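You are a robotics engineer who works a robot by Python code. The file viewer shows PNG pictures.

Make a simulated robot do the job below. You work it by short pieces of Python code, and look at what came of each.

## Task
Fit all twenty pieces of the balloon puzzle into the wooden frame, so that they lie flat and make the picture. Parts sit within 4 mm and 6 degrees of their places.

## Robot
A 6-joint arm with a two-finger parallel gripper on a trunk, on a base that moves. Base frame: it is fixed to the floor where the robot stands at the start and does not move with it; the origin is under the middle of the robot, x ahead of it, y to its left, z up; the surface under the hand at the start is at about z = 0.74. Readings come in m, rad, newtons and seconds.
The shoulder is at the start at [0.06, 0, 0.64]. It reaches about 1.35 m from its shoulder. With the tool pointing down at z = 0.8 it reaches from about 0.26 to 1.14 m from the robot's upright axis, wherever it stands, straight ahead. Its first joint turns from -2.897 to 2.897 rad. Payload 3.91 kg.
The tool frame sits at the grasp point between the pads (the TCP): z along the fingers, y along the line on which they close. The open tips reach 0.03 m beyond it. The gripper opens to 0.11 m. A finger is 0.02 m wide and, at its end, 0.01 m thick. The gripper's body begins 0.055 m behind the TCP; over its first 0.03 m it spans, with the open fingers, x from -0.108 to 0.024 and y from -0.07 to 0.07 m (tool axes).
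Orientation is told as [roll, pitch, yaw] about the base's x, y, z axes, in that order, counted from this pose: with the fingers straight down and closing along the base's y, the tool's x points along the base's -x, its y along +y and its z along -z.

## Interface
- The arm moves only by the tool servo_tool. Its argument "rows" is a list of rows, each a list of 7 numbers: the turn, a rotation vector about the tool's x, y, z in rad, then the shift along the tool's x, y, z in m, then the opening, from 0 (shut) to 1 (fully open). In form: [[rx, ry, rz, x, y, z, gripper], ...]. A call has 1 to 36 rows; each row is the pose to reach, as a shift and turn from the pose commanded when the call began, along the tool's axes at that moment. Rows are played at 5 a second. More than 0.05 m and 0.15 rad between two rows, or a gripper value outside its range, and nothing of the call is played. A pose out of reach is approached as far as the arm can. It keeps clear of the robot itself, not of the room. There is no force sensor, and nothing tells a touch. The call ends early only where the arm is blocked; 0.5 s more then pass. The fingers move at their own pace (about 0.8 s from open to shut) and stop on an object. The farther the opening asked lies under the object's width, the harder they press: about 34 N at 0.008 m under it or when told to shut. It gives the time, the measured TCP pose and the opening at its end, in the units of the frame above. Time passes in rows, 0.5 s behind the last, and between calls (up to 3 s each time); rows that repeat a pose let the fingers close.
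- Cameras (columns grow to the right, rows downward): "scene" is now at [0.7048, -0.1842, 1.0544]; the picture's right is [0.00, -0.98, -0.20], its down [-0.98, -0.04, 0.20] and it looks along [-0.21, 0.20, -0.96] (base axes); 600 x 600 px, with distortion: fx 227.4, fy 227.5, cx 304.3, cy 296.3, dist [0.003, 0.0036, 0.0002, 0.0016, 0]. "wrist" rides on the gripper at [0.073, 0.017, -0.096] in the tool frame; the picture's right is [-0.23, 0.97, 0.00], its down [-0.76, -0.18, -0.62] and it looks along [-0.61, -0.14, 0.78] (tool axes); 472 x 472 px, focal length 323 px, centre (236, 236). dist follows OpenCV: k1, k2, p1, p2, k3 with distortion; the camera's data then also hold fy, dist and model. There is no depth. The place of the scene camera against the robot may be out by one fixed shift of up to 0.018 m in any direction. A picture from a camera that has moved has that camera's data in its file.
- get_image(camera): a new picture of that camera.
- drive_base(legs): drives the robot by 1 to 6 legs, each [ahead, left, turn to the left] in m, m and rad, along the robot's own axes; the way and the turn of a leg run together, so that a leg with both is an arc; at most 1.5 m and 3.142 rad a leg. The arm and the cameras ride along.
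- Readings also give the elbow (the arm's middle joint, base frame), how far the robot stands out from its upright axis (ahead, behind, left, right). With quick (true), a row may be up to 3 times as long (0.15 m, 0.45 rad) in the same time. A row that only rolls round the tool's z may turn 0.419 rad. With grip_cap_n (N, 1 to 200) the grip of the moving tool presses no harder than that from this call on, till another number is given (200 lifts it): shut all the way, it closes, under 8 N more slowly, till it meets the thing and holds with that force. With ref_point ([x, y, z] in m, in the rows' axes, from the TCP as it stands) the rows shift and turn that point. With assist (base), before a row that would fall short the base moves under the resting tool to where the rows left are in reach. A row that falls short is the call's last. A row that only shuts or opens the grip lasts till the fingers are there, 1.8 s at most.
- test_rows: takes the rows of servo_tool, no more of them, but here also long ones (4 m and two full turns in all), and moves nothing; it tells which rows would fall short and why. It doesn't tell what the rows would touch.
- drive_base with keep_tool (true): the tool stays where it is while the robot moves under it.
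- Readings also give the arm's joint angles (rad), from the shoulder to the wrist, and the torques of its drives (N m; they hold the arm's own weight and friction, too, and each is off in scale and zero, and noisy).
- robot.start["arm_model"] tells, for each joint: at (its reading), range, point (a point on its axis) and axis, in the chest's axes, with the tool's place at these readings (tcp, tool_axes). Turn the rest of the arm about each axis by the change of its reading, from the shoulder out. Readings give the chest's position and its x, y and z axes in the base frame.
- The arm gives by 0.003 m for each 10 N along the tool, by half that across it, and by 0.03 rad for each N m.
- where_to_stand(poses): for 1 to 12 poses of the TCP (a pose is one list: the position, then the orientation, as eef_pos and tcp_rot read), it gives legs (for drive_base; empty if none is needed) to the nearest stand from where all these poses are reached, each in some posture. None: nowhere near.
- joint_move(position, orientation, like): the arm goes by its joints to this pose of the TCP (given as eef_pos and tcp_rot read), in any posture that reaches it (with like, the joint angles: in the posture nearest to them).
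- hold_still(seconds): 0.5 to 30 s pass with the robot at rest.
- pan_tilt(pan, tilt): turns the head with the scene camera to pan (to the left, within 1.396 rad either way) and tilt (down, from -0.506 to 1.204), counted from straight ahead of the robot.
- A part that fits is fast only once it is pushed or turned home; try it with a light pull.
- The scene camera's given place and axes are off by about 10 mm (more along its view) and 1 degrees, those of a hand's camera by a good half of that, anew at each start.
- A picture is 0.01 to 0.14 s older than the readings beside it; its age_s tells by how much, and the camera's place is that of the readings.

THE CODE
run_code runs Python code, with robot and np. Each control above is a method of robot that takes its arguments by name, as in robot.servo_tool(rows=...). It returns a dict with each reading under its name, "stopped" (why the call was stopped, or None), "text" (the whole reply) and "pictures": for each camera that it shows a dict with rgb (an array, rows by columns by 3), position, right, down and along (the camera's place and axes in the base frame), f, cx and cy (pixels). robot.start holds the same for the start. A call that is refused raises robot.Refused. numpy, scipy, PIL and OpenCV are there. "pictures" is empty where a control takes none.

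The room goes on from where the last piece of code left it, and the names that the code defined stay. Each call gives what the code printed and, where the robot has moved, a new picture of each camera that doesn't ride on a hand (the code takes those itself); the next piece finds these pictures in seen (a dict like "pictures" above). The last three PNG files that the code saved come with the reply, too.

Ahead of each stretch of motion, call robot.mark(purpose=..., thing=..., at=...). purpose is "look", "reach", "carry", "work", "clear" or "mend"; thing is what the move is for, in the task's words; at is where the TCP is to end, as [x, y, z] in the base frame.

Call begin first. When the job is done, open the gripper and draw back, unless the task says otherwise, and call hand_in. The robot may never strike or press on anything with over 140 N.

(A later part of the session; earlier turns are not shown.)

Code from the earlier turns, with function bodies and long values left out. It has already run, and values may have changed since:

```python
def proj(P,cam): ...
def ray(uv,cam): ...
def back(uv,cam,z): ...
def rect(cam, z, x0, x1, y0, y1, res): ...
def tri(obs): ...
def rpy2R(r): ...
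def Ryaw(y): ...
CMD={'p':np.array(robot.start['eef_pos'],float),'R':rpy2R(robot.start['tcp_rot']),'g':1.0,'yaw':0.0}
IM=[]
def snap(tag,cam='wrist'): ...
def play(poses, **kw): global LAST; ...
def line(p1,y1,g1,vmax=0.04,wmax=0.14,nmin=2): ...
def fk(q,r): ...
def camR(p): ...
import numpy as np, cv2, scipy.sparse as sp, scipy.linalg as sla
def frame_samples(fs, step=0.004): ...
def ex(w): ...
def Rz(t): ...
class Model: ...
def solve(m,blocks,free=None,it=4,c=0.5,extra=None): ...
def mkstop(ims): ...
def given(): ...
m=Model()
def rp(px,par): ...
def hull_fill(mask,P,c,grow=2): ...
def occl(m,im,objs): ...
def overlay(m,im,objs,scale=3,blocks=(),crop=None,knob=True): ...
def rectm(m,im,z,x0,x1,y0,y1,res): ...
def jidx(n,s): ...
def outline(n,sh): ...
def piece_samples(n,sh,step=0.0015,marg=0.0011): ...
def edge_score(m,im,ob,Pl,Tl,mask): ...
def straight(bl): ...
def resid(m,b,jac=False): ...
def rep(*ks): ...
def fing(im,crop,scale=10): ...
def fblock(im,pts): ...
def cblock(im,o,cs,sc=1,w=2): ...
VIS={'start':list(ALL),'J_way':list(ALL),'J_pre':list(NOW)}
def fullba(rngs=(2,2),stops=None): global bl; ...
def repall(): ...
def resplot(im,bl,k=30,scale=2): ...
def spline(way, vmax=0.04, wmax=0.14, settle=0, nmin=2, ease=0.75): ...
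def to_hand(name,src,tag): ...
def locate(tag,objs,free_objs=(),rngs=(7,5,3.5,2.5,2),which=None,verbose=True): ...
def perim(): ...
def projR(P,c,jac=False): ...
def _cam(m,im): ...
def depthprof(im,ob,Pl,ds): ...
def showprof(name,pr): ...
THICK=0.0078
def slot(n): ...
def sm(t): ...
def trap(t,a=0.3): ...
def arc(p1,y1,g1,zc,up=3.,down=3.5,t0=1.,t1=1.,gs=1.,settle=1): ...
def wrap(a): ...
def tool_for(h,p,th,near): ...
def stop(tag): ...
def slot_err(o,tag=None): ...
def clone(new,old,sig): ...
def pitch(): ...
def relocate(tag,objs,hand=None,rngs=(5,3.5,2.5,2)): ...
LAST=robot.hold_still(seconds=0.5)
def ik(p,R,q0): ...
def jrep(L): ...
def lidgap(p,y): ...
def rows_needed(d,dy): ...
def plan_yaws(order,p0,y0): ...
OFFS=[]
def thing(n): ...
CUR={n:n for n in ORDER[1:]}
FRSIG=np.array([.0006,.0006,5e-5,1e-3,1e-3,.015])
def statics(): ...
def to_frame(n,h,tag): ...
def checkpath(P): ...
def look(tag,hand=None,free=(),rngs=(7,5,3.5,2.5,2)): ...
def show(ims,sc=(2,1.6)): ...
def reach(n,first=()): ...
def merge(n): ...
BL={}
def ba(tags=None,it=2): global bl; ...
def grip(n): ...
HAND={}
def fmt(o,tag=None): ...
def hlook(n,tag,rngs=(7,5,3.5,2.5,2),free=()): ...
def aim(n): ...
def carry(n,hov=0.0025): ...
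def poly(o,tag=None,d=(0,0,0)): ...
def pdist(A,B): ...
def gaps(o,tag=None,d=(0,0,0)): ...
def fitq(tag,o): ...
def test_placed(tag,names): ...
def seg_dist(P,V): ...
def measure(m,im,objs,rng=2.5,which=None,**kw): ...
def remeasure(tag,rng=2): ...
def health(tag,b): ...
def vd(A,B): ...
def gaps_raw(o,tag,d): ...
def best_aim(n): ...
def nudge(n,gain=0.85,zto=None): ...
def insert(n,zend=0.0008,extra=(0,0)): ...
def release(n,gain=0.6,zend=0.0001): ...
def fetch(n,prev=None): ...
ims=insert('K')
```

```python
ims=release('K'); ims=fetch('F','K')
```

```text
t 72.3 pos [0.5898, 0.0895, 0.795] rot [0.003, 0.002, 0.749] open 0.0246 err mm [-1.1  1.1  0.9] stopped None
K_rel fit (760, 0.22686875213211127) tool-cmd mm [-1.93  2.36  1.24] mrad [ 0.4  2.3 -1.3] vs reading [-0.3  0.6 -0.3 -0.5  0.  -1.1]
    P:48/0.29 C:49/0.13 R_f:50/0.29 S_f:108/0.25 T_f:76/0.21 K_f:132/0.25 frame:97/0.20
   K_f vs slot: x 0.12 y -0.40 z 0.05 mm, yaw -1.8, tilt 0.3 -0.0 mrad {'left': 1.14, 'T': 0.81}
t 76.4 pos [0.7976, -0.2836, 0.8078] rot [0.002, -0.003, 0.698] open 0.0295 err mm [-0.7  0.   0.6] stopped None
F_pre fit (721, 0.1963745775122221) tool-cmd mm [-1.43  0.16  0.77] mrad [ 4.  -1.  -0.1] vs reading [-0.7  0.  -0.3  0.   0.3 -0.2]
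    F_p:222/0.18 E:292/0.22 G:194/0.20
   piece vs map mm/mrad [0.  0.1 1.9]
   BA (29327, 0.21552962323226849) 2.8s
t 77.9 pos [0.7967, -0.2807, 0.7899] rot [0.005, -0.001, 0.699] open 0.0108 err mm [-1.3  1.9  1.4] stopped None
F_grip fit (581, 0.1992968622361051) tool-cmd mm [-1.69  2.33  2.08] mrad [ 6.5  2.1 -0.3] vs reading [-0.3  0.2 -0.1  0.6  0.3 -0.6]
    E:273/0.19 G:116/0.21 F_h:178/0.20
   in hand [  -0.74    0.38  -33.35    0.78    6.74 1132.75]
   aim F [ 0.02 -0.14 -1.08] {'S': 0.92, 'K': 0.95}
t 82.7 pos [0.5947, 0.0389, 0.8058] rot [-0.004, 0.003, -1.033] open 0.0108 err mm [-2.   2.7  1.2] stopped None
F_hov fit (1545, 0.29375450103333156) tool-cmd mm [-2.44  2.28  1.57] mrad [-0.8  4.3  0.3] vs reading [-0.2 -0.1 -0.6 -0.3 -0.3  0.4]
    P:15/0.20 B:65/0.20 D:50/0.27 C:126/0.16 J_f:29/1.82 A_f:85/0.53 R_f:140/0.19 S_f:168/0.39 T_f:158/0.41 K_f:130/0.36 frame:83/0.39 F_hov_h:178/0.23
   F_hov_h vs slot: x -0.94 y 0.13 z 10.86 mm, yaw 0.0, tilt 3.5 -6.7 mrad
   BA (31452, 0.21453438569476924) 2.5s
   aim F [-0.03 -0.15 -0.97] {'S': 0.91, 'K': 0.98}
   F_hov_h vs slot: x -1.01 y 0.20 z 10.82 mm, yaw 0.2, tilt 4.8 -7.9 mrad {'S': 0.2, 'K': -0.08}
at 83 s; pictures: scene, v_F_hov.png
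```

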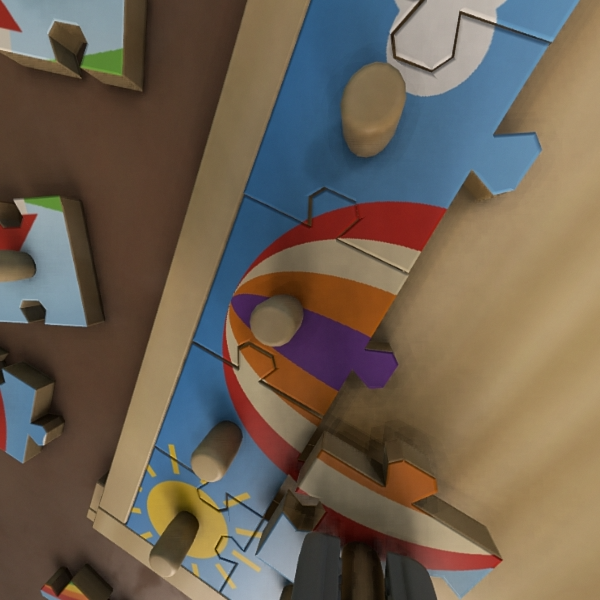

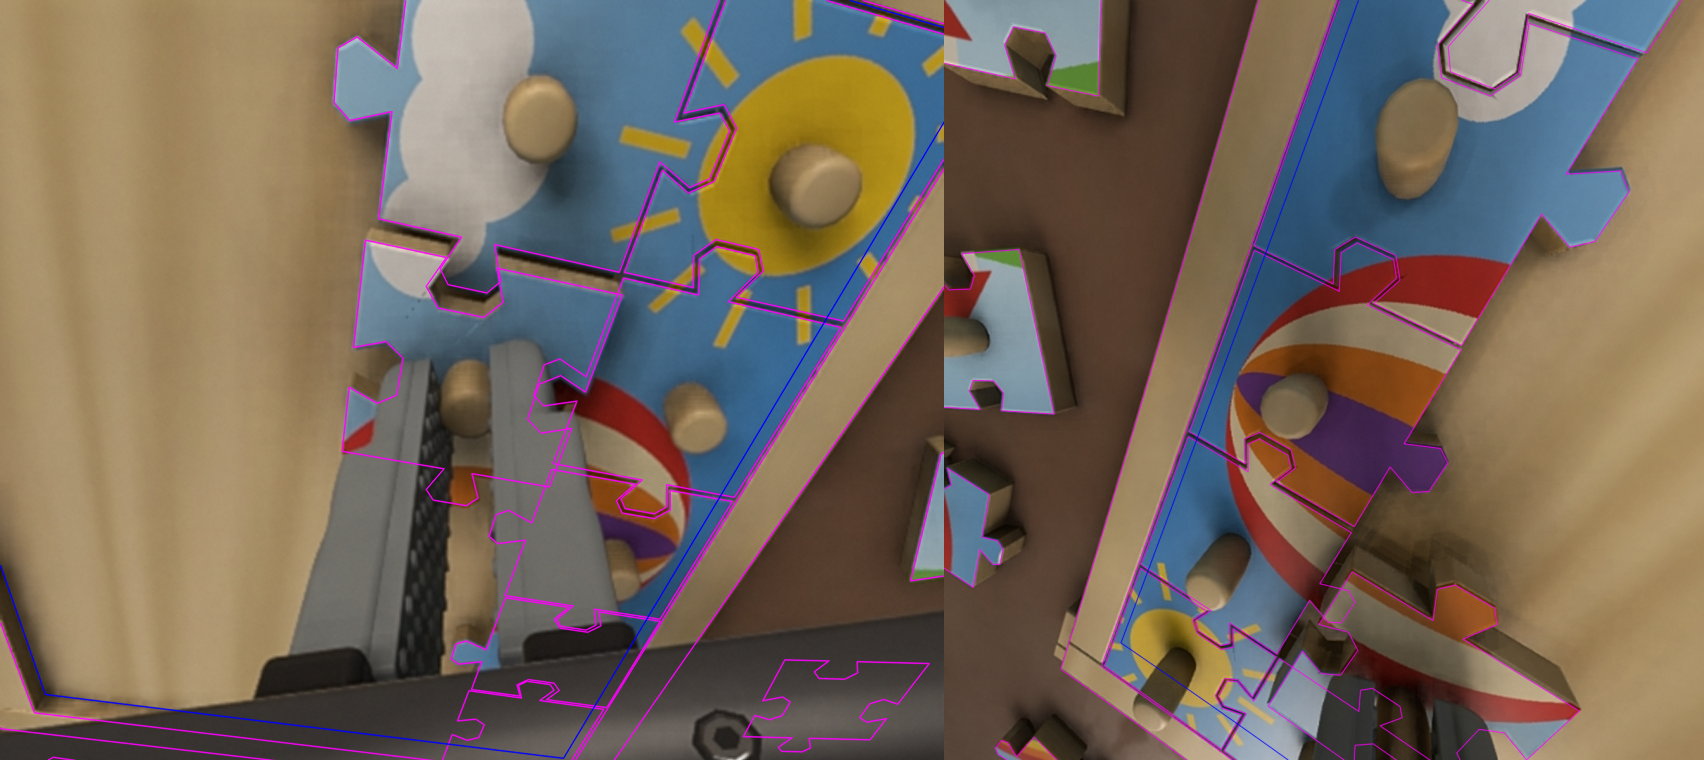

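```python
def renew(k,from_tag):
    old=CUR[k]; new='%s_f%d'%(k,len(m.obj)); clone(new,old,FRSIG); m.P0['o',new][2:5]=0; CUR[k]=new
    T=list(VIS); T=T[T.index(from_tag):]
    for t in T: VIS[t]=[new if x==old else x for x in VIS[t]]
    for rng in(5,3,2):
        b=sum([measure(m,im,VIS[im['stop']],rng,which=[new]) for im in IM if im.get('stop') in T and new in VIS[im['stop']]],[])
        if b: solve(m,b,free=lambda q:q==('o',new),c=rng/4)
    for t in T: remeasure(t)
    print('   renewed',fmt(old),'->',fmt(new))
renew('J','A_in4'); renew('A','R_in9'); ba(['F_hov']); health('F_hov',BL['F_hov'])
for k in 'JARSTK': print(fmt(CUR[k]),gaps(CUR[k]))
best_aim('F'); print(fmt(*HAND['F']))
ims=insert('F'); show(ims)
```

```text
renewed    J_f vs slot: x -0.46 y -0.23 z -0.01 mm, yaw -6.4, tilt -0.5 0.3 mrad ->    J_f58 vs slot: x -0.29 y -0.14 z 0.08 mm, yaw -14.2, tilt 1.2 -0.3 mrad
   renewed    A_f vs slot: x 0.34 y -0.30 z 0.07 mm, yaw 1.9, tilt -0.5 -0.6 mrad ->    A_f59 vs slot: x 0.34 y -0.31 z 0.06 mm, yaw 2.2, tilt -0.6 -0.7 mrad
   BA (31463, 0.20864808318848335) 2.8s
    P:15/0.31 B:65/0.15 D:50/0.22 C:126/0.15 J_f58:31/0.16 A_f59:85/0.29 R_f:140/0.14 S_f:169/0.24 T_f:158/0.21 K_f:127/0.26 frame:83/0.25 F_hov_h:178/0.22
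   J_f58 vs slot: x -0.16 y -0.13 z 0.04 mm, yaw -12.3, tilt 0.3 -0.1 mrad {'far': 0.59, 'right': 0.35, 'A': 0.78}
   A_f59 vs slot: x 0.34 y -0.30 z 0.05 mm, yaw 2.1, tilt -0.6 -0.8 mrad {'far': 0.35, 'J': 0.78, 'R': 0.59}
   R_f vs slot: x -0.12 y -0.75 z 0.01 mm, yaw 1.7, tilt -0.1 -0.2 mrad {'far': 0.83, 'A': 0.59, 'S': 0.57}
   S_f vs slot: x -0.14 y -0.32 z 0.03 mm, yaw -7.1, tilt 0.4 0.0 mrad {'far': 0.7, 'R': 0.57, 'T': 0.63}
   T_f vs slot: x -0.18 y -0.29 z 0.03 mm, yaw -1.8, tilt -0.0 -0.4 mrad {'far': 0.88, 'left': 1.03, 'S': 0.63, 'K': 0.78}
   K_f vs slot: x 0.05 y -0.41 z 0.04 mm, yaw -1.9, tilt 0.3 0.0 mrad {'left': 1.15, 'T': 0.78}
   aim F [-0.04 -0.14 -0.56] {'S': 0.91, 'K': 0.98}
   F_hov_h vs slot: x -1.02 y 0.22 z 10.81 mm, yaw 0.5, tilt 5.0 -8.2 mrad
   corr mm [ 0.52 -0.13] expected drift [ 0.48 -0.13  0.05]
t 84.0 pos [0.5951, 0.0377, 0.7979] rot [-0.002, 0.003, -1.033] open 0.0108 err mm [-2.1  1.6  3.4] stopped None
F_in30 fit (1197, 0.297498255006594) tool-cmd mm [-1.98  1.37  2.14] mrad [-0.6  4.   1. ] vs reading [-0.1  0.2 -0.5 -1.2  0.3  0.5]
    B:18/0.16 D:25/0.13 C:65/0.18 A_f59:92/0.17 R_f:102/0.15 S_f:133/0.72 T_f:134/0.29 K_f:94/0.26 frame:66/0.33 F_in30_h:177/0.31
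   F_in30_h vs slot: x -0.04 y -1.01 z 1.37 mm, yaw 1.1, tilt 3.4 -7.1 mrad
   gaps {'S': 0.19, 'K': 0.61} torques [2.16, -19.57, 0.57, -18.79, -0.25, 0.22, -0.3]
at 84 s; pictures: scene, v_F_in30.png
```

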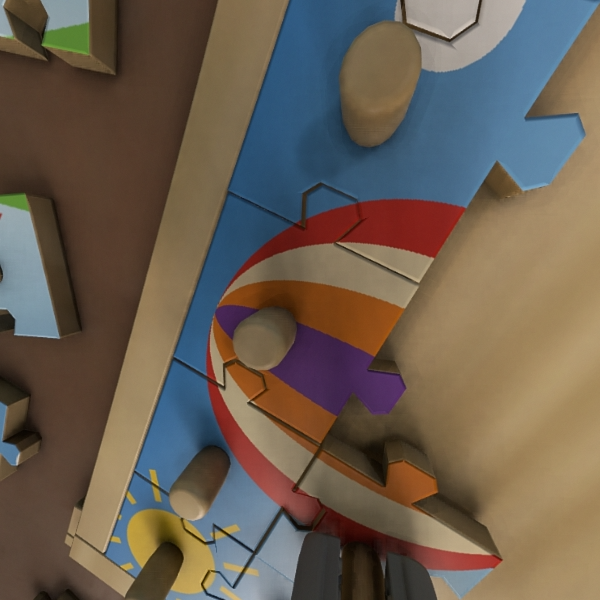

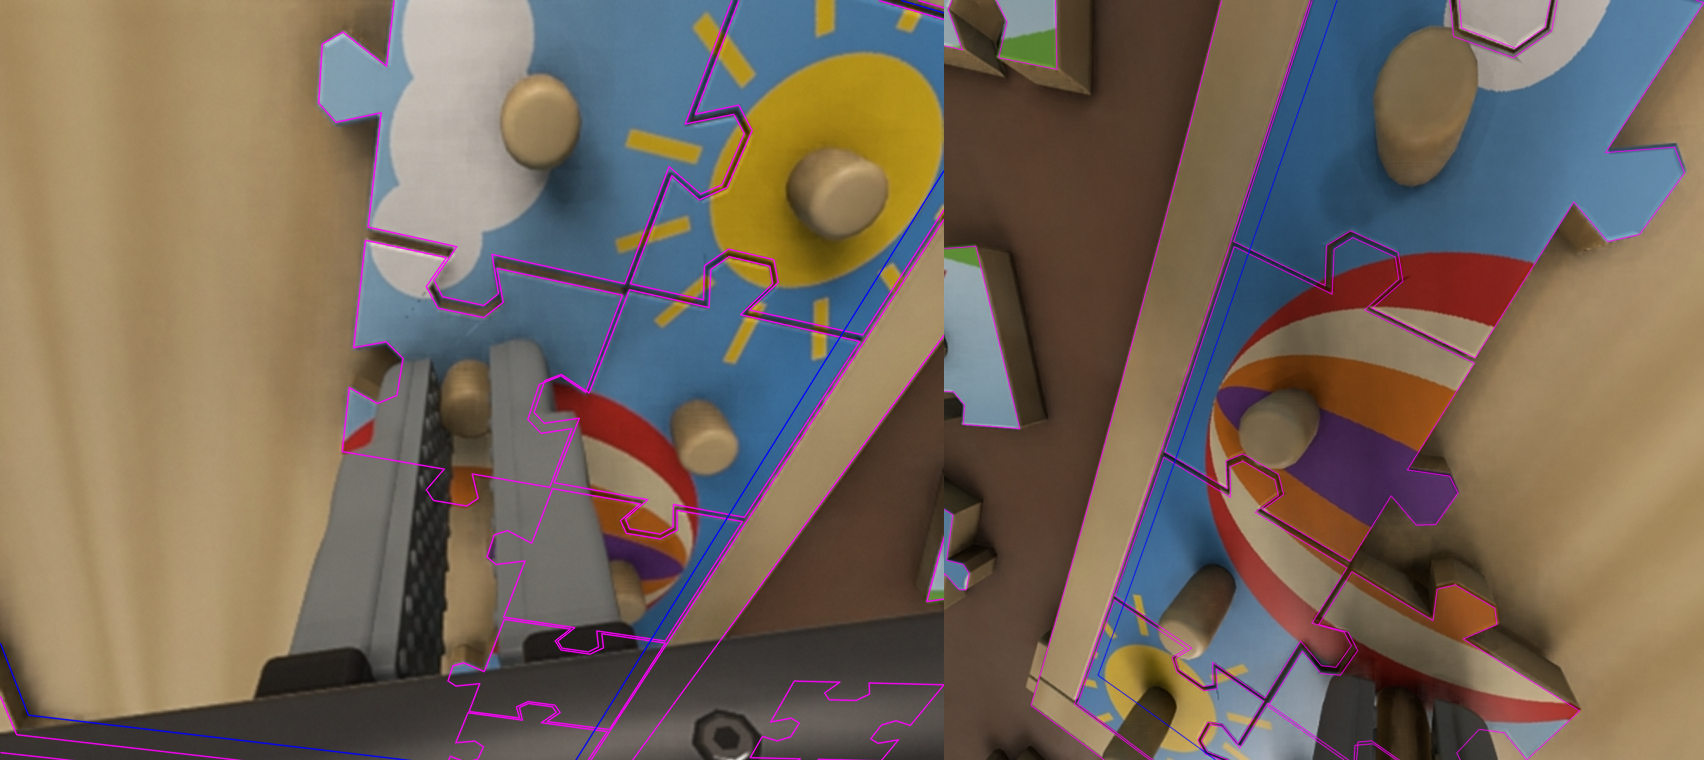

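```python
def autorenew(tag,from_tag=None):
    for k,o in list(CUR.items()):
        if '_f' not in o or o not in VIS[tag]: continue
        L=[resid(m,x)[x['w']>0.15] for x in BL[tag] if x['o']==o]
        if not L: continue
        r=np.concatenate(L)
        if len(r)>=25 and np.median(abs(r))*1.48>0.55 and sum(o in VIS[t] for t in VIS)>1: renew(k,from_tag or tag)
def fetch(n,prev=None):
    if prev: remeasure(prev+'_rel'); autorenew(prev+'_rel',HAND[prev][1])
    ims=reach(n); q=fitq(n+'_pre',n+'_p'); d=m.P['o',n+'_p']-m.P['o',n]
    if q[0]<110 or q[1]>.55 or np.abs(d[:2]).max()>.002:
        show(ims); raise RuntimeError('piece not where expected %s'%(q,))
    merge(n); ba(([prev+'_rel'] if prev else [])+[n+'_pre'])
    grip(n); best_aim(n); ims=carry(n,hov=0.003); remeasure(n+'_hov'); autorenew(n+'_hov'); ba([n+'_grip',n+'_hov']); health(n+'_hov',BL[n+'_hov']); best_aim(n); print(fmt(*HAND[n]),gaps(*HAND[n])); show(ims); return ims
c0=m.cam(IM[0]); c2=m.cam(IM[2])
print('tray corner',tri([(np.array([364,680])/2,c0),(np.array([520,1025])/3,c2)]), back(np.array([160,428])/2,c0,0.78),back(np.array([160,428])/2,c0,0.80))
ims=release('F'); ims=fetch('I','F')
```

```text
tray corner [ 0.6752 -0.2414  0.9851] [ 0.7442 -0.454   0.78  ] [ 0.7333 -0.4394  0.8   ]
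t 84.7 pos [0.5957, 0.0389, 0.7955] rot [-0.004, 0.004, -1.033] open 0.0249 err mm [-1.6  2.3  1.9] stopped None
F_rel fit (1267, 0.3635230877145857) tool-cmd mm [-1.52  1.68  2.17] mrad [-1.3  5.   0.9] vs reading [-0.1  0.  -0.2 -1.1 -0.2  0.1]
    D:22/0.23 C:63/0.15 A_f59:77/0.32 R_f:157/0.33 S_f:162/1.03 T_f:132/0.25 K_f:140/0.41 F_f:168/0.31 frame:60/0.30
   F_f vs slot: x 0.29 y -0.33 z 0.06 mm, yaw 0.9, tilt 0.1 -0.1 mrad {'S': 0.66, 'K': 0.67}
   renewed    S_f vs slot: x -0.14 y -0.32 z 0.03 mm, yaw -7.1, tilt 0.4 0.0 mrad ->    S_f62 vs slot: x -0.19 y -0.60 z 0.04 mm, yaw -1.2, tilt 0.0 0.5 mrad
t 88.8 pos [0.7213, -0.3785, 0.8083] rot [0.003, 0.006, -1.049] open 0.0296 err mm [-1.3  1.7  1. ] stopped None
I_pre fit (690, 0.22711795929032222) tool-cmd mm [-0.77  1.5   1.31] mrad [ 4.9  0.5 -1.4] vs reading [-0.  -0.4 -0.1 -0.1  0.5  0. ]
    I_p:230/0.30 L:78/0.15 H:83/0.16 E:33/0.19 G:266/0.22
   piece vs map mm/mrad [ 0.2 -0.   1.6]
   BA (34611, 0.20929258998831107) 3.0s
t 90.2 pos [0.721, -0.3766, 0.789] rot [0.0, 0.003, -1.049] open 0.0107 err mm [-1.   3.3  0.4] stopped None
I_grip fit (509, 0.18943558218243994) tool-cmd mm [-0.9   2.96  1.86] mrad [ 2.1  2.  -1.7] vs reading [-0.2  0.   0.4  0.4  0.3  0.6]
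    L:58/0.17 H:75/0.14 G:232/0.20 I_h:144/0.24
   in hand [    0.98     0.11   -33.16     4.66    -1.58 -1839.23]
   aim I [ 0.04 -0.36 -5.61] {'R': 0.69, 'F': 0.81}
t 96.5 pos [0.6008, -0.0145, 0.8054] rot [-0.001, -0.004, 1.935] open 0.0107 err mm [-1.7  1.5  1. ] stopped None
I_hov fit (956, 0.3025496915085551) tool-cmd mm [-1.63  3.01  1.37] mrad [ 4.3  3.4 -1. ] vs reading [-0.   0.8 -0.2 -0.2  1.2 -0.1]
    B:50/0.18 A_f59:69/0.25 R_f:83/0.31 S_f62:70/0.24 K_f:72/0.23 F_f:135/0.25 frame:163/0.28 I_hov_h:172/0.37
   I_hov_h vs slot: x 0.20 y 1.14 z 10.81 mm, yaw -9.1, tilt 11.5 3.4 mrad
   BA (36076, 0.20892700756158245) 3.2s
    B:50/0.15 A_f59:69/0.26 R_f:83/0.21 S_f62:70/0.14 K_f:72/0.15 F_f:135/0.22 frame:163/0.29 I_hov_h:172/0.26
   aim I [ 0.01 -0.35 -5.3 ] {'R': 0.69, 'F': 0.83}
   I_hov_h vs slot: x 0.18 y 1.09 z 10.77 mm, yaw -10.1, tilt 10.7 4.3 mrad {'R': -0.48, 'F': -0.16}
at 97 s; pictures: scene, v_I_hov.png
```

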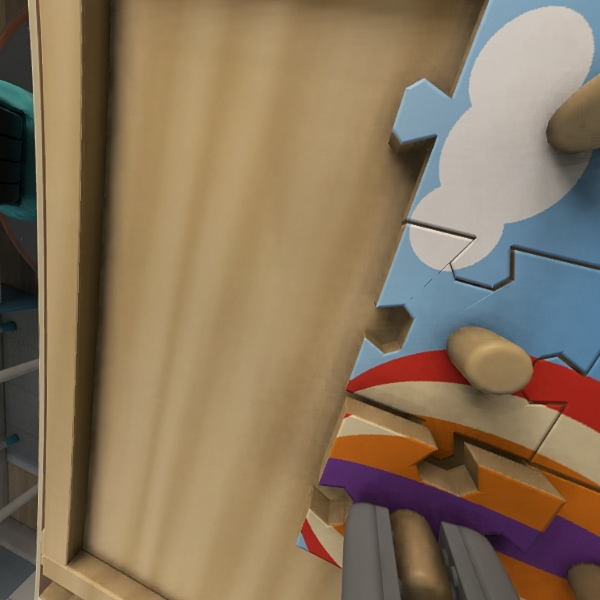

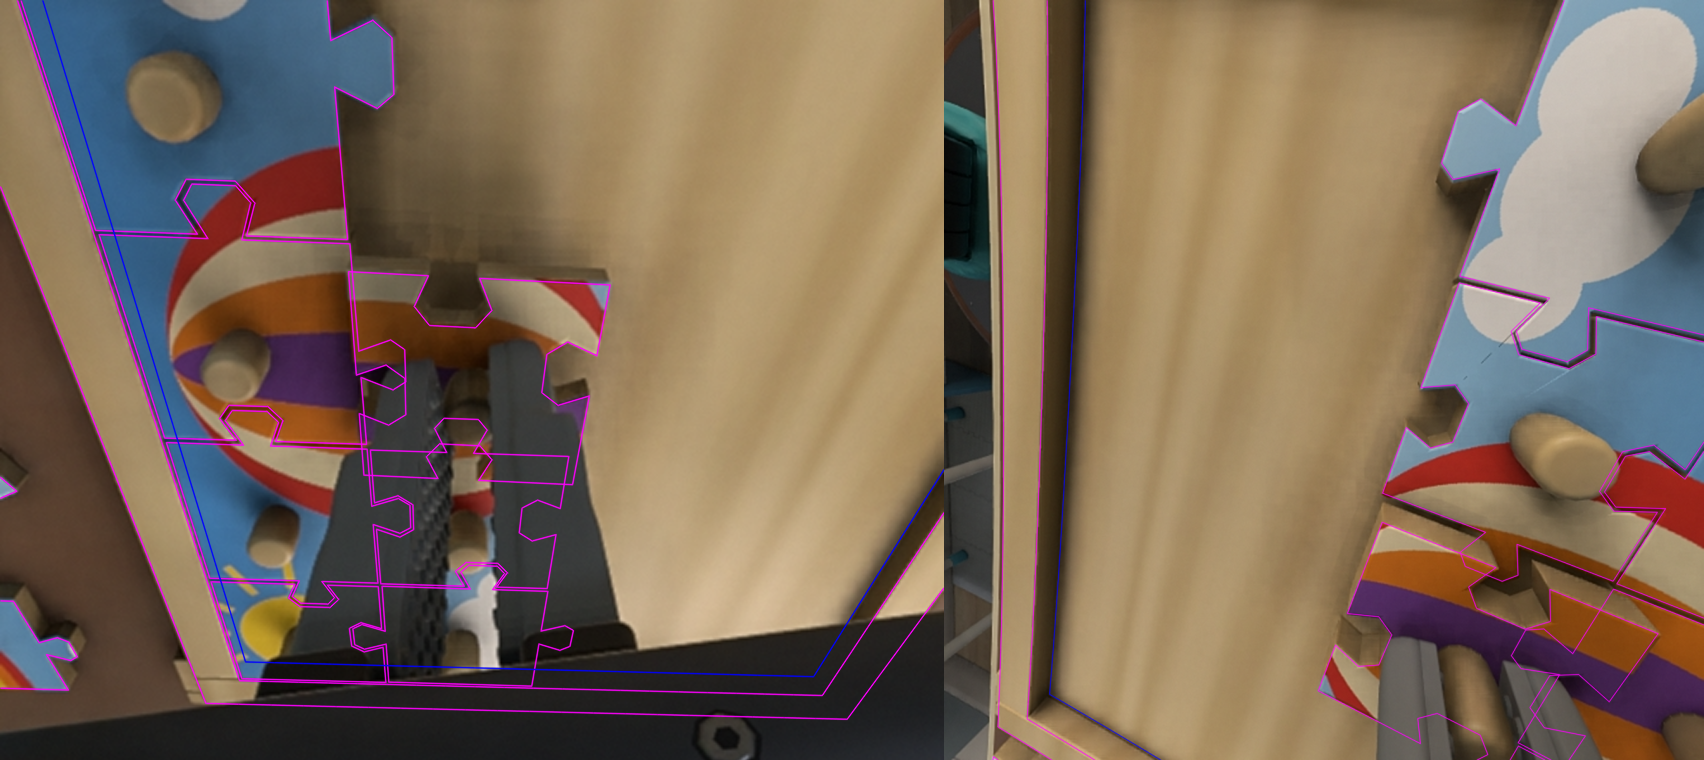

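```python
def insert(n,zend=0.0008,extra=(0,0)):
    h,tag=HAND[n]; p,R,_=m.pose(h,tag); s,th=aim(n); e=p-s; dy=wrap(np.arctan2(R[1,0],R[0,0])-th)
    e[:2]-=THICK*R[:2,2]*0.5
    off=m.tool(tag)[0]-CMD['p']; drift=np.array([.0003,0,0])+np.array([.55,.7,.6])*(np.array([-2.1,2.0,1.7])*1e-3-off); ep=e+drift
    p0=CMD['p'].copy(); y=CMD['yaw']-0.5*dy; c=np.r_[-ep[:2]*[.9,.8]+extra,0]; dz=ep[2]-zend; print('   corr mm',np.round(c[:2]*1e3,2),'expected drift',np.round(drift*1e3,2))
    fr=(.12,.4,.8,1) if np.linalg.norm(e[:2])<.0007 and e[2]>.0093 else (.03,.14,.45,.82,1)
    play([(p0+c+[0,0,-dz*f],y,0) for f in fr])
    ims=hlook(n,n+'_in%d'%len(OFFS),rngs=(5,3.5,2.5,2,2)); print('   gaps',gaps(*HAND[n]),'torques',LAST['joint torques']); return ims
ims=insert('I'); show(ims)
```

```text
corr mm [-0.05 -0.64] expected drift [ 0.07 -0.63  0.2 ]
t 97.9 pos [0.601, -0.0151, 0.7956] rot [0.001, -0.004, 1.935] open 0.0107 err mm [-1.4  1.5  1.3] stopped None
I_in35 fit (791, 0.3398211143274207) tool-cmd mm [-1.34  2.04  1.86] mrad [ 3.7  3.7 -3.8] vs reading [-0.2  0.1  0.5  0.   0.5 -0.8]
    B:30/0.30 A_f59:71/0.22 R_f:72/0.36 S_f62:42/0.18 K_f:60/0.24 F_f:81/0.30 frame:130/0.28 I_in35_h:171/0.40
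   I_in35_h vs slot: x 0.25 y -0.48 z 1.07 mm, yaw -11.2, tilt 9.5 6.4 mrad
   gaps {'R': 0.62, 'F': 0.6} torques [1.66, -20.75, 0.07, -19.25, 0.04, 0.22, -0.17]
at 98 s; pictures: scene, v_I_in35.png
```

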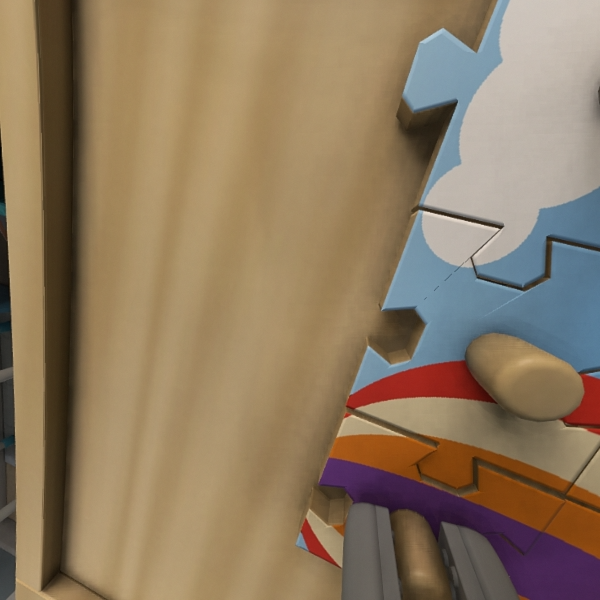

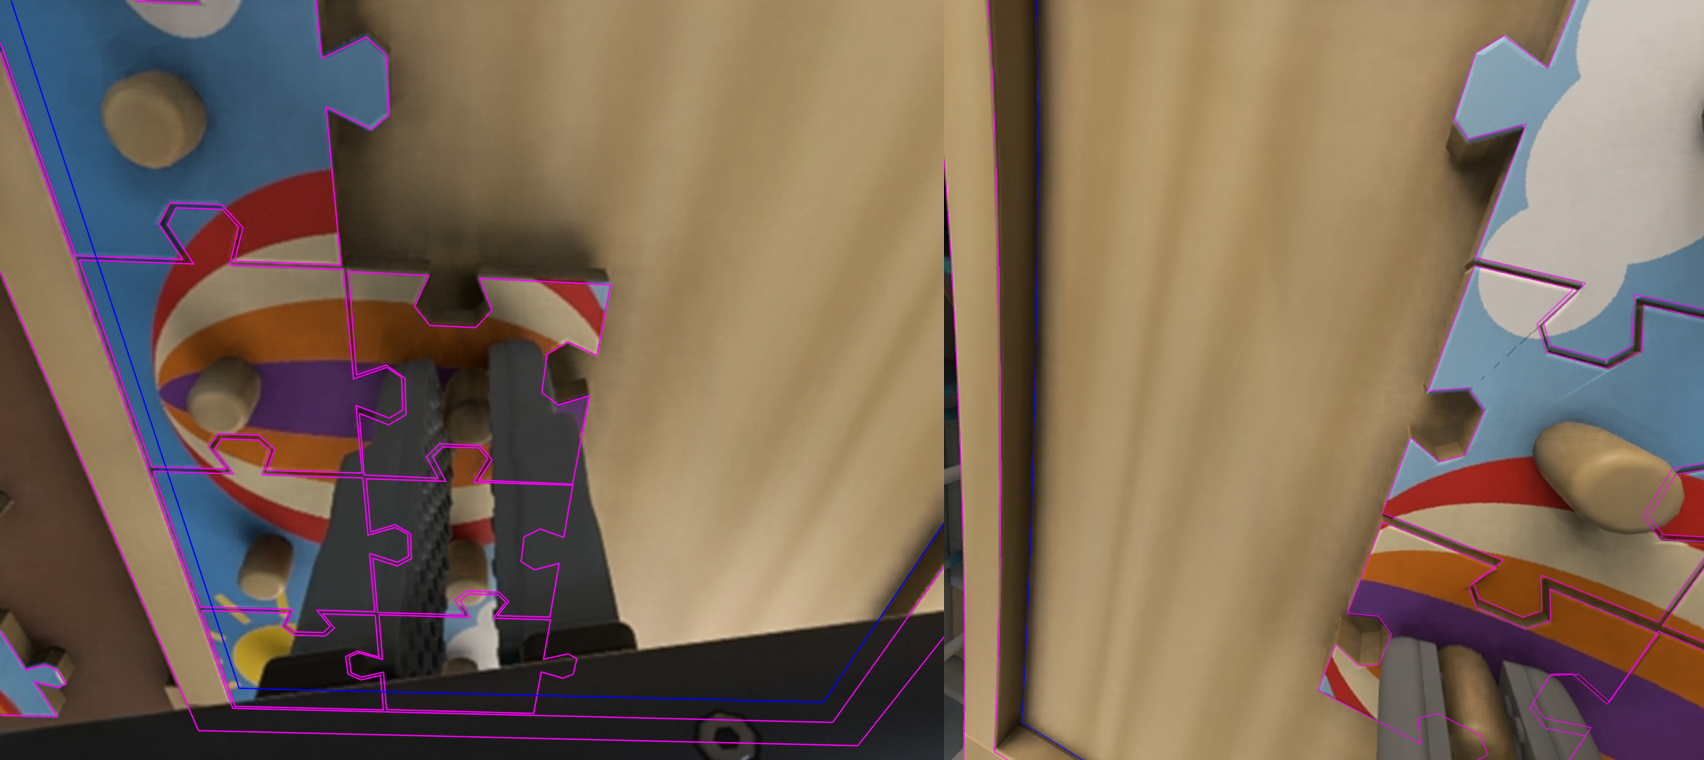

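```python
ims=release('I'); ims=fetch('P','I')
```

```text
t 98.6 pos [0.601, -0.0135, 0.795] rot [0.001, -0.004, 1.935] open 0.0246 err mm [-1.4  3.1  1.4] stopped None
I_rel fit (845, 0.378893091213975) tool-cmd mm [-1.62  2.53  0.97] mrad [ 3.7  4.8 -3.5] vs reading [ 0.3 -0.2 -0.4  0.5  1.1 -0.7]
    B:27/0.39 A_f59:68/0.30 R_f:88/0.46 S_f62:30/0.27 K_f:82/0.32 F_f:172/0.36 I_f:150/0.42 frame:117/0.42
   I_f vs slot: x 0.09 y -0.16 z 0.07 mm, yaw -9.3, tilt 0.2 0.1 mrad {'R': 0.62, 'F': 0.86}
t 101.9 pos [0.6553, 0.2354, 0.8073] rot [0.003, -0.002, 1.924] open 0.0295 err mm [-3.4  2.5  0. ] stopped None
P_pre fit (725, 0.30243977794674803) tool-cmd mm [-2.57  3.33  0.38] mrad [0.2 4.1 3.4] vs reading [ 0.4  0.3 -0.5  0.2 -0.1 -0.1]
    P_p:257/0.27 O:164/0.28 Q:205/0.29 K_f:26/0.58 frame:43/1.57
   piece vs map mm/mrad [ 0.1  0.1 -1.3]
   BA (38437, 0.2112987810113741) 3.8s
t 103.4 pos [0.6556, 0.2343, 0.7899] rot [0.005, 0.0, 1.924] open 0.0108 err mm [-3.4  1.9  1.3] stopped None
P_grip fit (459, 0.28474656347884797) tool-cmd mm [-2.3   2.33  1.14] mrad [-0.9  4.7  3.1] vs reading [ 0.6 -0.2 -0.6  0.8 -0.5 -0.6]
    O:64/0.22 Q:198/0.28 P_h:186/0.33
   in hand [   0.61    0.15  -32.36   -2.01    7.82 -502.13]
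   aim P [-0.02 -0.24 -0.31] {'A': 0.7, 'I': 0.76}
t 107.8 pos [0.6026, -0.0644, 0.8048] rot [0.002, -0.001, 0.611] open 0.0108 err mm [-4.3  3.   1.2] stopped None
P_hov fit (1852, 0.3085796698667737) tool-cmd mm [-2.02  2.    1.16] mrad [ 2.7 -0.7  4.5] vs reading [ 0.6 -1.  -0.3 -0.1  0.2 -1.2]
    E:32/0.31 J_f58:84/0.18 A_f59:101/0.24 R_f:163/0.28 S_f62:201/0.25 T_f:98/0.28 K_f:121/0.28 F_f:288/0.27 I_f:236/0.25 frame:83/0.37 P_hov_h:184/0.35
   P_hov_h vs slot: x -0.32 y -0.24 z 10.44 mm, yaw 3.5, tilt 1.4 3.8 mrad
   BA (40745, 0.2134087828372903) 3.4s
    E:32/0.23 J_f58:84/0.20 A_f59:100/0.21 R_f:163/0.27 S_f62:201/0.19 T_f:98/0.25 K_f:121/0.28 F_f:288/0.25 I_f:236/0.25 frame:83/0.33 P_hov_h:182/0.31
   aim P [-0.03 -0.22  0.15] {'A': 0.71, 'I': 0.76}
   P_hov_h vs slot: x -0.36 y -0.23 z 10.42 mm, yaw 3.8, tilt 1.5 4.3 mrad {'A': 0.54, 'I': 0.62}
at 108 s; pictures: scene, v_P_hov.png
```

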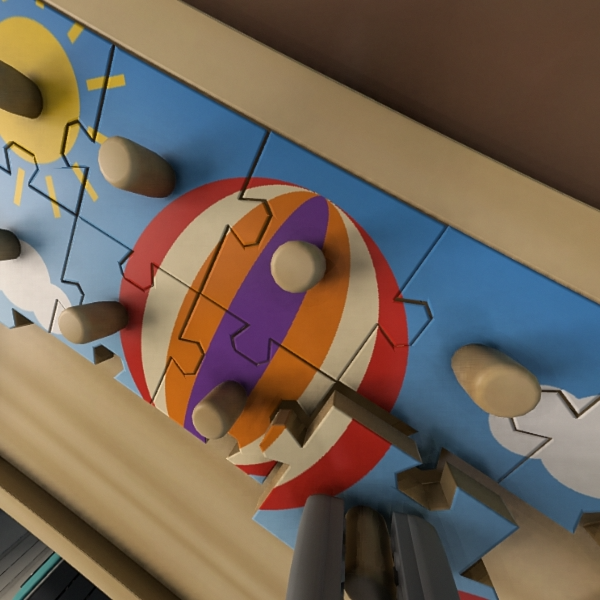

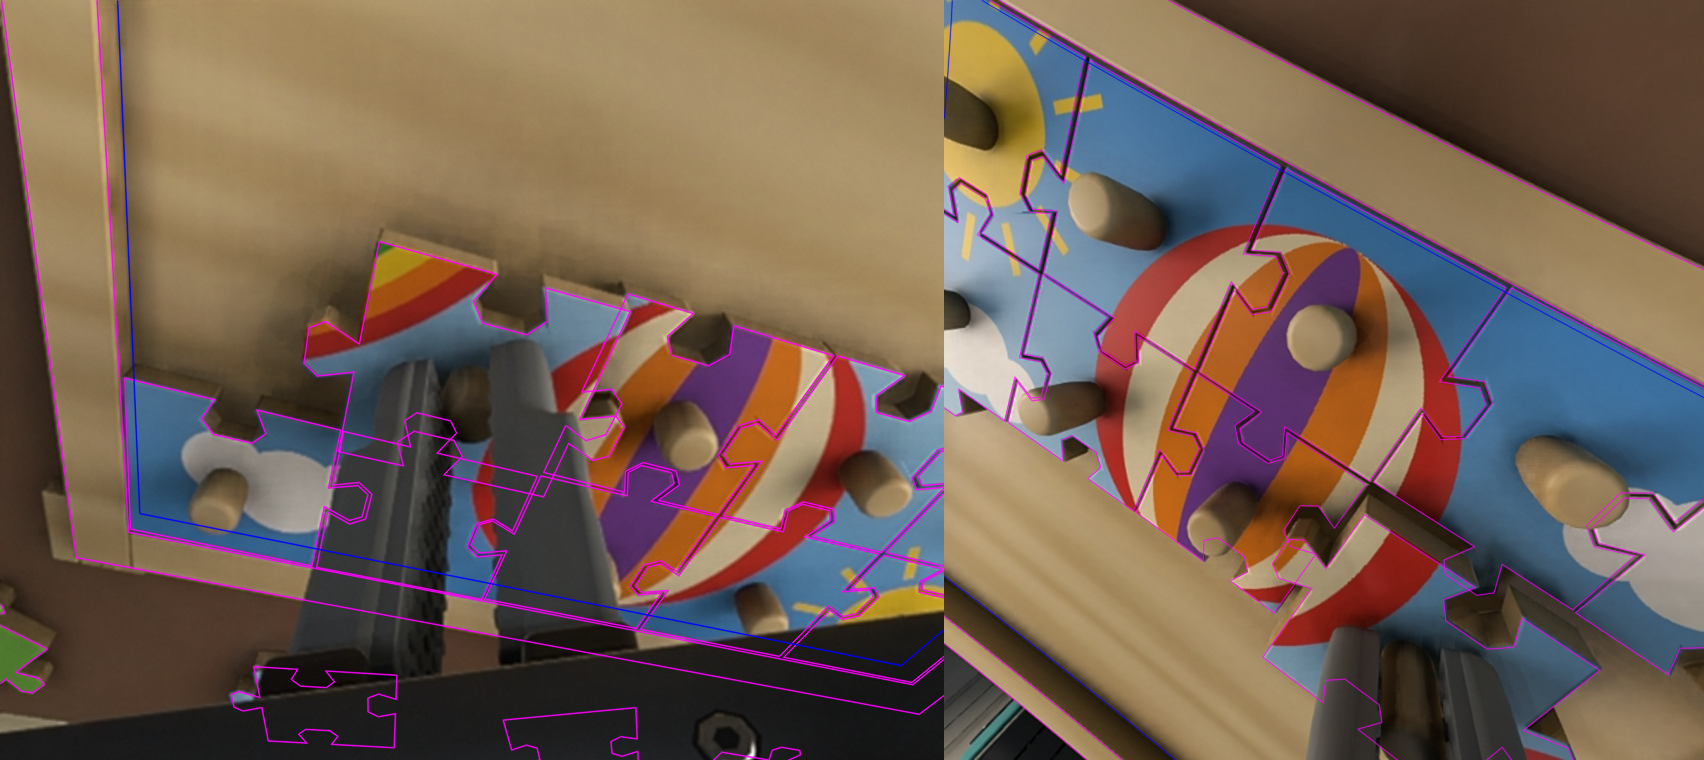

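```python
def seat(n,**kw):
    ims=insert(n,**kw); show(ims); e,dy,nz=slot_err(*HAND[n]); q=fitq(HAND[n][1],HAND[n][0])
    if e[2]>0.0022 or np.linalg.norm(nz[:2])>0.025 or q[0]<60: raise RuntimeError('not seated %s %s'%(e,q))
    release(n)
seat('P'); ims=fetch('B','P')
```

```text
corr mm [0.05 0.04] expected drift [0.27 0.01 0.3 ]
t 108.9 pos [0.6046, -0.0662, 0.7936] rot [0.002, -0.001, 0.611] open 0.0108 err mm [-2.4  1.2 -0.1] stopped None
P_in40 fit (1522, 0.3381795281305795) tool-cmd mm [-2.35  1.8   1.78] mrad [ 2.5 -0.2  6.6] vs reading [-0.1 -0.2  0.5  0.3  0.4 -0.9]
    E:18/0.11 J_f58:67/0.19 A_f59:65/0.16 R_f:156/0.38 S_f62:185/0.26 T_f:61/0.47 K_f:54/0.21 F_f:260/0.29 I_f:201/0.34 frame:51/0.16 P_in40_h:182/0.22
   P_in40_h vs slot: x -0.74 y -0.37 z 1.09 mm, yaw -0.0, tilt 1.5 4.6 mrad
   gaps {'A': 0.48, 'I': 0.33} torques [1.14, -21.13, 0.47, -19.15, 0.05, 0.07, -0.33]
t 109.6 pos [0.605, -0.0648, 0.7934] rot [0.003, 0.0, 0.6] open 0.0239 err mm [-2.5  2.4  0.4] stopped None
P_rel fit (1611, 0.3581217139001866) tool-cmd mm [-2.39  1.88  0.63] mrad [ 3.1  0.3 -2.6] vs reading [ 0.  -0.3 -0.2  0.5  0.2  0.6]
    E:17/0.13 J_f58:60/0.14 A_f59:150/0.19 R_f:164/0.44 S_f62:172/0.21 T_f:56/0.44 K_f:47/0.22 F_f:254/0.32 I_f:230/0.38 P_f:179/0.37 frame:46/0.35
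   P_f vs slot: x -0.26 y -0.55 z 0.04 mm, yaw -0.1, tilt 0.1 0.0 mrad {'A': 0.54, 'I': 0.73}
t 113.0 pos [0.7602, 0.1264, 0.8077] rot [0.003, 0.003, 1.311] open 0.0286 err mm [-0.8  2.3  0.4] stopped None
B_pre fit (715, 0.25485498372710375) tool-cmd mm [-1.26  2.05  0.55] mrad [-2.2  3.  -0.9] vs reading [-0.5 -0.1 -0.4 -0.4 -0.3 -1. ]
    B_p:209/0.24 O:15/0.09 C:58/0.15 S_f62:50/0.23 T_f:63/0.27 K_f:86/0.14 F_f:38/0.29 frame:30/0.48
   piece vs map mm/mrad [-0.1 -0.2 -2.5]
   BA (44594, 0.21725386549505546) 3.8s
t 114.4 pos [0.758, 0.1247, 0.7896] rot [0.004, -0.005, 1.309] open 0.0107 err mm [-2.5  0.7  1. ] stopped None
B_grip fit (367, 0.18889645621666387) tool-cmd mm [-2.46  1.83  1.44] mrad [ 5.4  2.5 -0.7] vs reading [-0.   0.2 -0.  -0.   0.  -0.2]
    C:51/0.19 T_f:22/0.09 K_f:23/0.18 B_h:177/0.22
   in hand [   0.13    0.37  -32.89   -2.22    1.11 1932.84]
   aim B [-0.14 -0.14  2.  ] {'right': 0.61, 'J': 0.69, 'P': 0.83}
t 121.0 pos [0.6098, -0.1164, 0.8057] rot [-0.002, -0.001, -1.825] open 0.0107 err mm [-2.4  2.2  1.5] stopped None
B_hov fit (894, 0.2947239651232352) tool-cmd mm [-2.12  1.89  1.85] mrad [-1.7  1.4  3.5] vs reading [ 0.5 -0.2 -0.4 -0.1 -0.2  0.1]
    D:82/0.18 H:48/0.19 E:77/0.27 J_f58:66/0.12 A_f59:74/0.37 I_f:26/0.33 P_f:78/0.34 frame:97/0.35 B_hov_h:161/0.39
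   B_hov_h vs slot: x -0.61 y 0.26 z 11.12 mm, yaw 4.2, tilt -0.1 -18.9 mrad
   BA (45853, 0.2169715483961237) 3.8s
    D:82/0.15 H:48/0.10 E:77/0.27 J_f58:66/0.10 A_f59:74/0.30 I_f:26/0.26 P_f:77/0.29 frame:97/0.42 B_hov_h:161/0.37
   aim B [-0.11 -0.15  1.4 ] {'right': 0.62, 'J': 0.68, 'P': 0.81}
   B_hov_h vs slot: x -0.58 y 0.24 z 11.11 mm, yaw 5.1, tilt 0.4 -18.1 mrad {'right': 1.05, 'J': 0.45, 'P': 0.17}
at 121 s; pictures: scene, v_P_in40.png, v_B_hov.png
```

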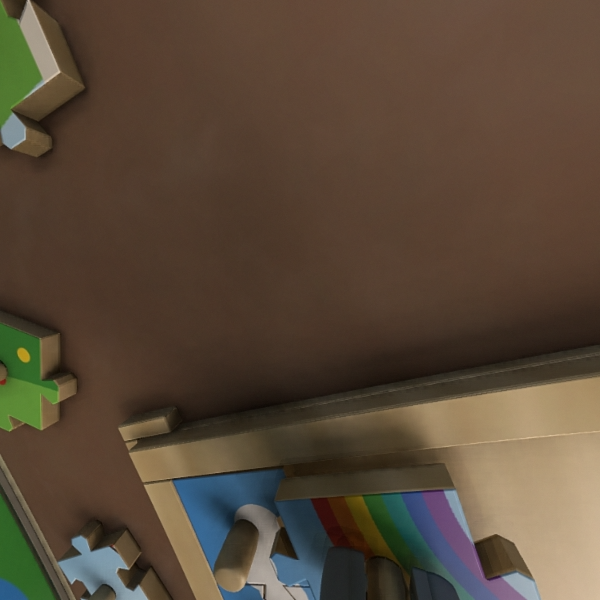

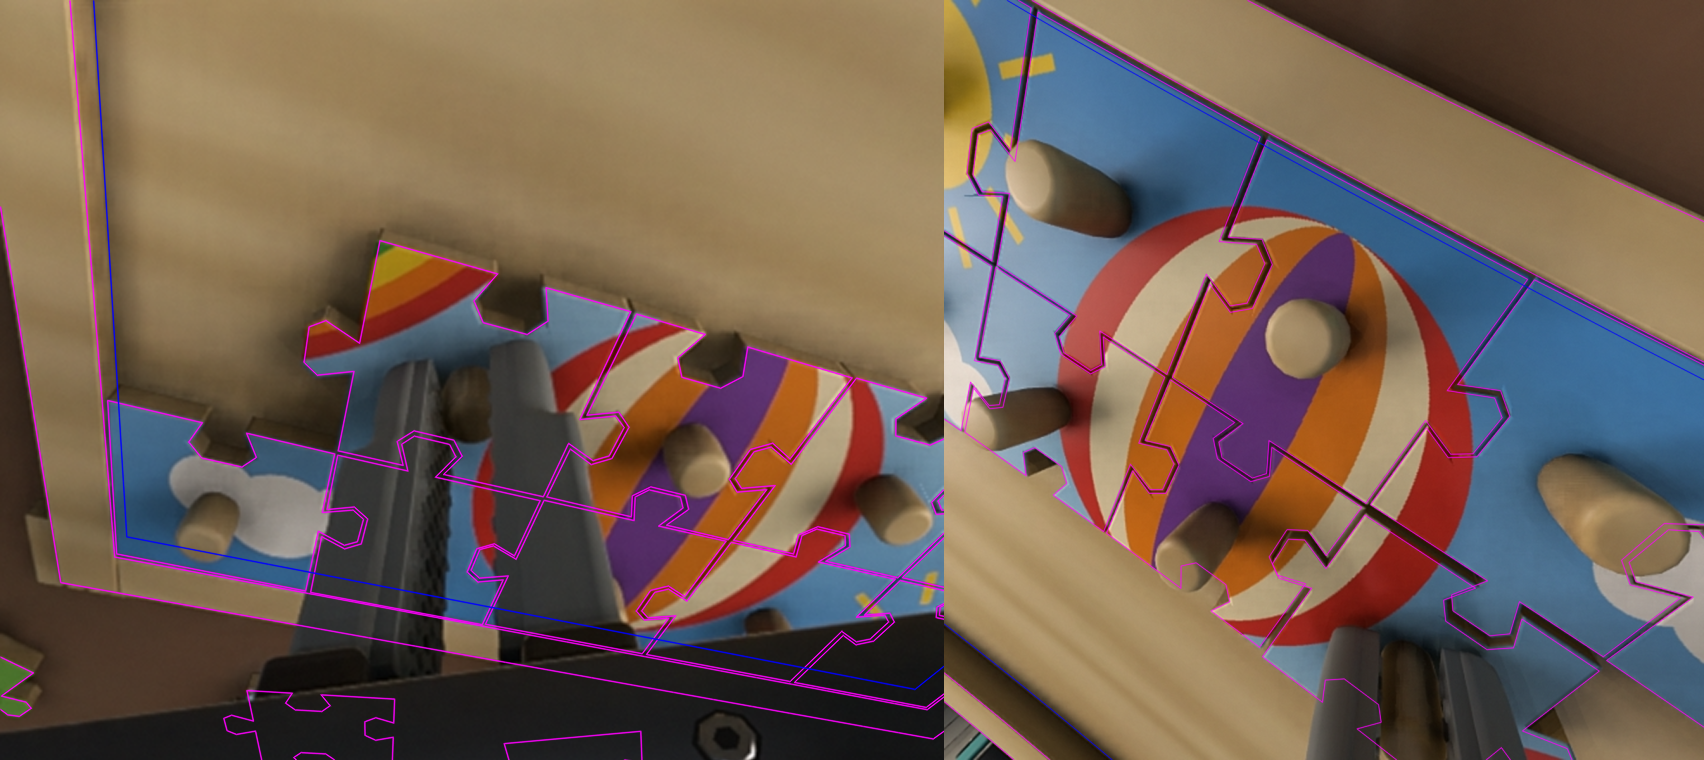

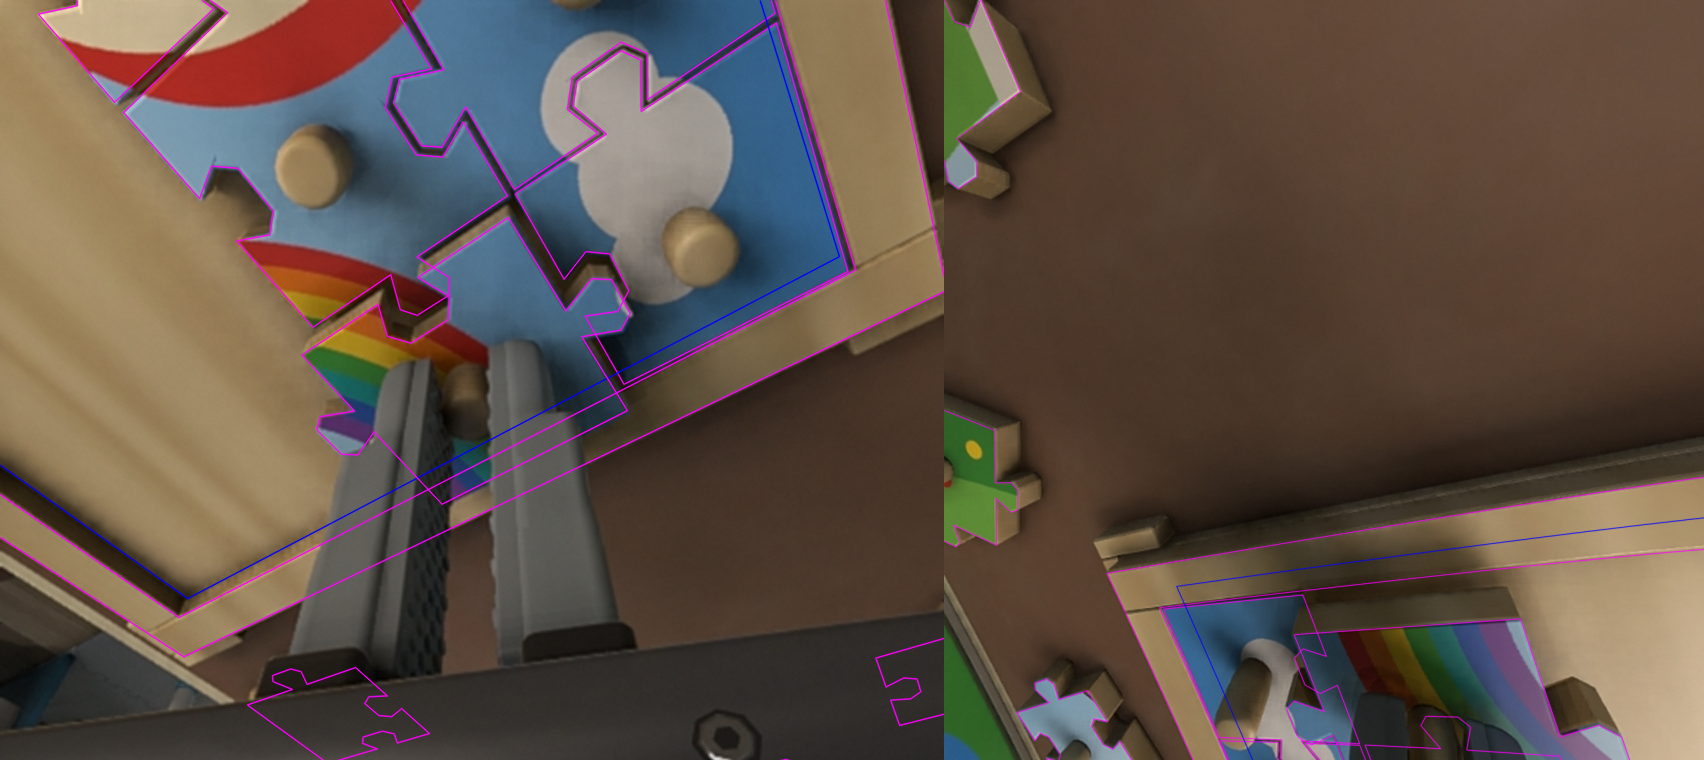

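```python
seat('B'); ims=fetch('N','B')
```

```text
corr mm [ 0.16 -0.38] expected drift [ 0.34  0.07 -0.08]
t 122.2 pos [0.6119, -0.117, 0.7945] rot [-0.002, -0.001, -1.825] open 0.0107 err mm [-0.5  1.9  0.5] stopped None
B_in45 fit (726, 0.2844564143035696) tool-cmd mm [-1.98  2.16  1.97] mrad [-1.4  2.   5.2] vs reading [-0.3  0.6  0.3  0.4 -0.2  0.3]
    D:51/0.12 E:47/0.27 J_f58:41/0.09 A_f59:70/0.36 I_f:27/0.14 P_f:75/0.24 frame:74/0.23 B_in45_h:123/0.34
   B_in45_h vs slot: x -0.36 y 0.14 z 0.95 mm, yaw 5.6, tilt 3.6 -13.0 mrad
   gaps {'right': 0.9, 'J': 0.64, 'P': 0.34} torques [1.58, -22.22, 0.4, -18.83, -0.11, 0.07, -0.19]
t 122.9 pos [0.6102, -0.1175, 0.7938] rot [-0.004, 0.001, -1.825] open 0.0249 err mm [-2.5  1.6  0.4] stopped None
B_rel fit (781, 0.24947413169566643) tool-cmd mm [-1.61  1.83  0.94] mrad [-1.   2.6  5. ] vs reading [ 0.3  0.1 -0.  -0.7 -0.2  0.2]
    D:46/0.17 E:27/0.19 J_f58:92/0.18 A_f59:71/0.26 I_f:25/0.25 P_f:121/0.27 B_f:99/0.18 frame:60/0.27
   B_f vs slot: x -0.54 y -0.09 z 0.05 mm, yaw 5.4, tilt 0.1 -0.1 mrad {'right': 0.57, 'J': 0.67, 'P': 0.5}
t 125.3 pos [0.4899, -0.2373, 0.809] rot [-0.003, -0.002, -1.832] open 0.0298 err mm [-1.6  1.2  1.7] stopped None
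N_pre fit (455, 0.2919023477080636) tool-cmd mm [-1.75  1.95  2.  ] mrad [-1.1  3.2  0. ] vs reading [ 0.2  0.9 -0.   0.4 -0.4  0. ]
    N_p:235/0.25 L:96/0.29 M:124/0.37
   piece vs map mm/mrad [ 0.1 -0.   1.8]
   BA (47812, 0.21821281807961052) 4.1s
t 126.8 pos [0.4875, -0.2373, 0.7896] rot [-0.005, 0.0, -1.832] open 0.0104 err mm [-3.8  1.1  1. ] stopped None
N_grip fit (241, 0.24676476293340657) tool-cmd mm [-2.67  1.46  1.59] mrad [-0.2  4.8 -0. ] vs reading [ 0.6  0.2 -0.2 -0.2 -0.2  0.1]
    M:98/0.20 N_h:143/0.28
   in hand [ -0.59  -0.24 -33.13 -10.87  -0.41 290.92]
   aim N [-0.31 -0.09 -0.52] {'right': 0.7, 'B': 0.86}
t 130.6 pos [0.5577, -0.1225, 0.8045] rot [0.001, 0.006, -0.189] open 0.0104 err mm [-3.4  1.4  0.1] stopped None
N_hov fit (1553, 0.2918092112385135) tool-cmd mm [-2.95  1.95  1.63] mrad [2.3 4.3 0.9] vs reading [ 0.1 -0.   0.9  0.7 -0.1  0.6]
    J_f58:100/0.15 A_f59:210/0.24 R_f:128/0.46 F_f:66/0.20 I_f:187/0.37 P_f:309/0.28 B_f:97/0.37 frame:84/0.32 N_hov_h:148/0.22
   N_hov_h vs slot: x -1.31 y 0.41 z 10.90 mm, yaw 1.3, tilt 8.5 2.3 mrad
   BA (49606, 0.21987217790980274) 4.3s
    J_f58:100/0.14 A_f59:209/0.22 R_f:128/0.36 F_f:66/0.20 I_f:187/0.37 P_f:309/0.27 B_f:98/0.31 frame:85/0.30 N_hov_h:148/0.22
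   aim N [-0.33 -0.12 -0.56] {'right': 0.67, 'B': 0.82}
   N_hov_h vs slot: x -1.33 y 0.38 z 10.88 mm, yaw 1.1, tilt 7.4 1.8 mrad {'right': 1.14, 'B': -0.06}
at 131 s; pictures: scene, v_B_in45.png, v_N_hov.png
```

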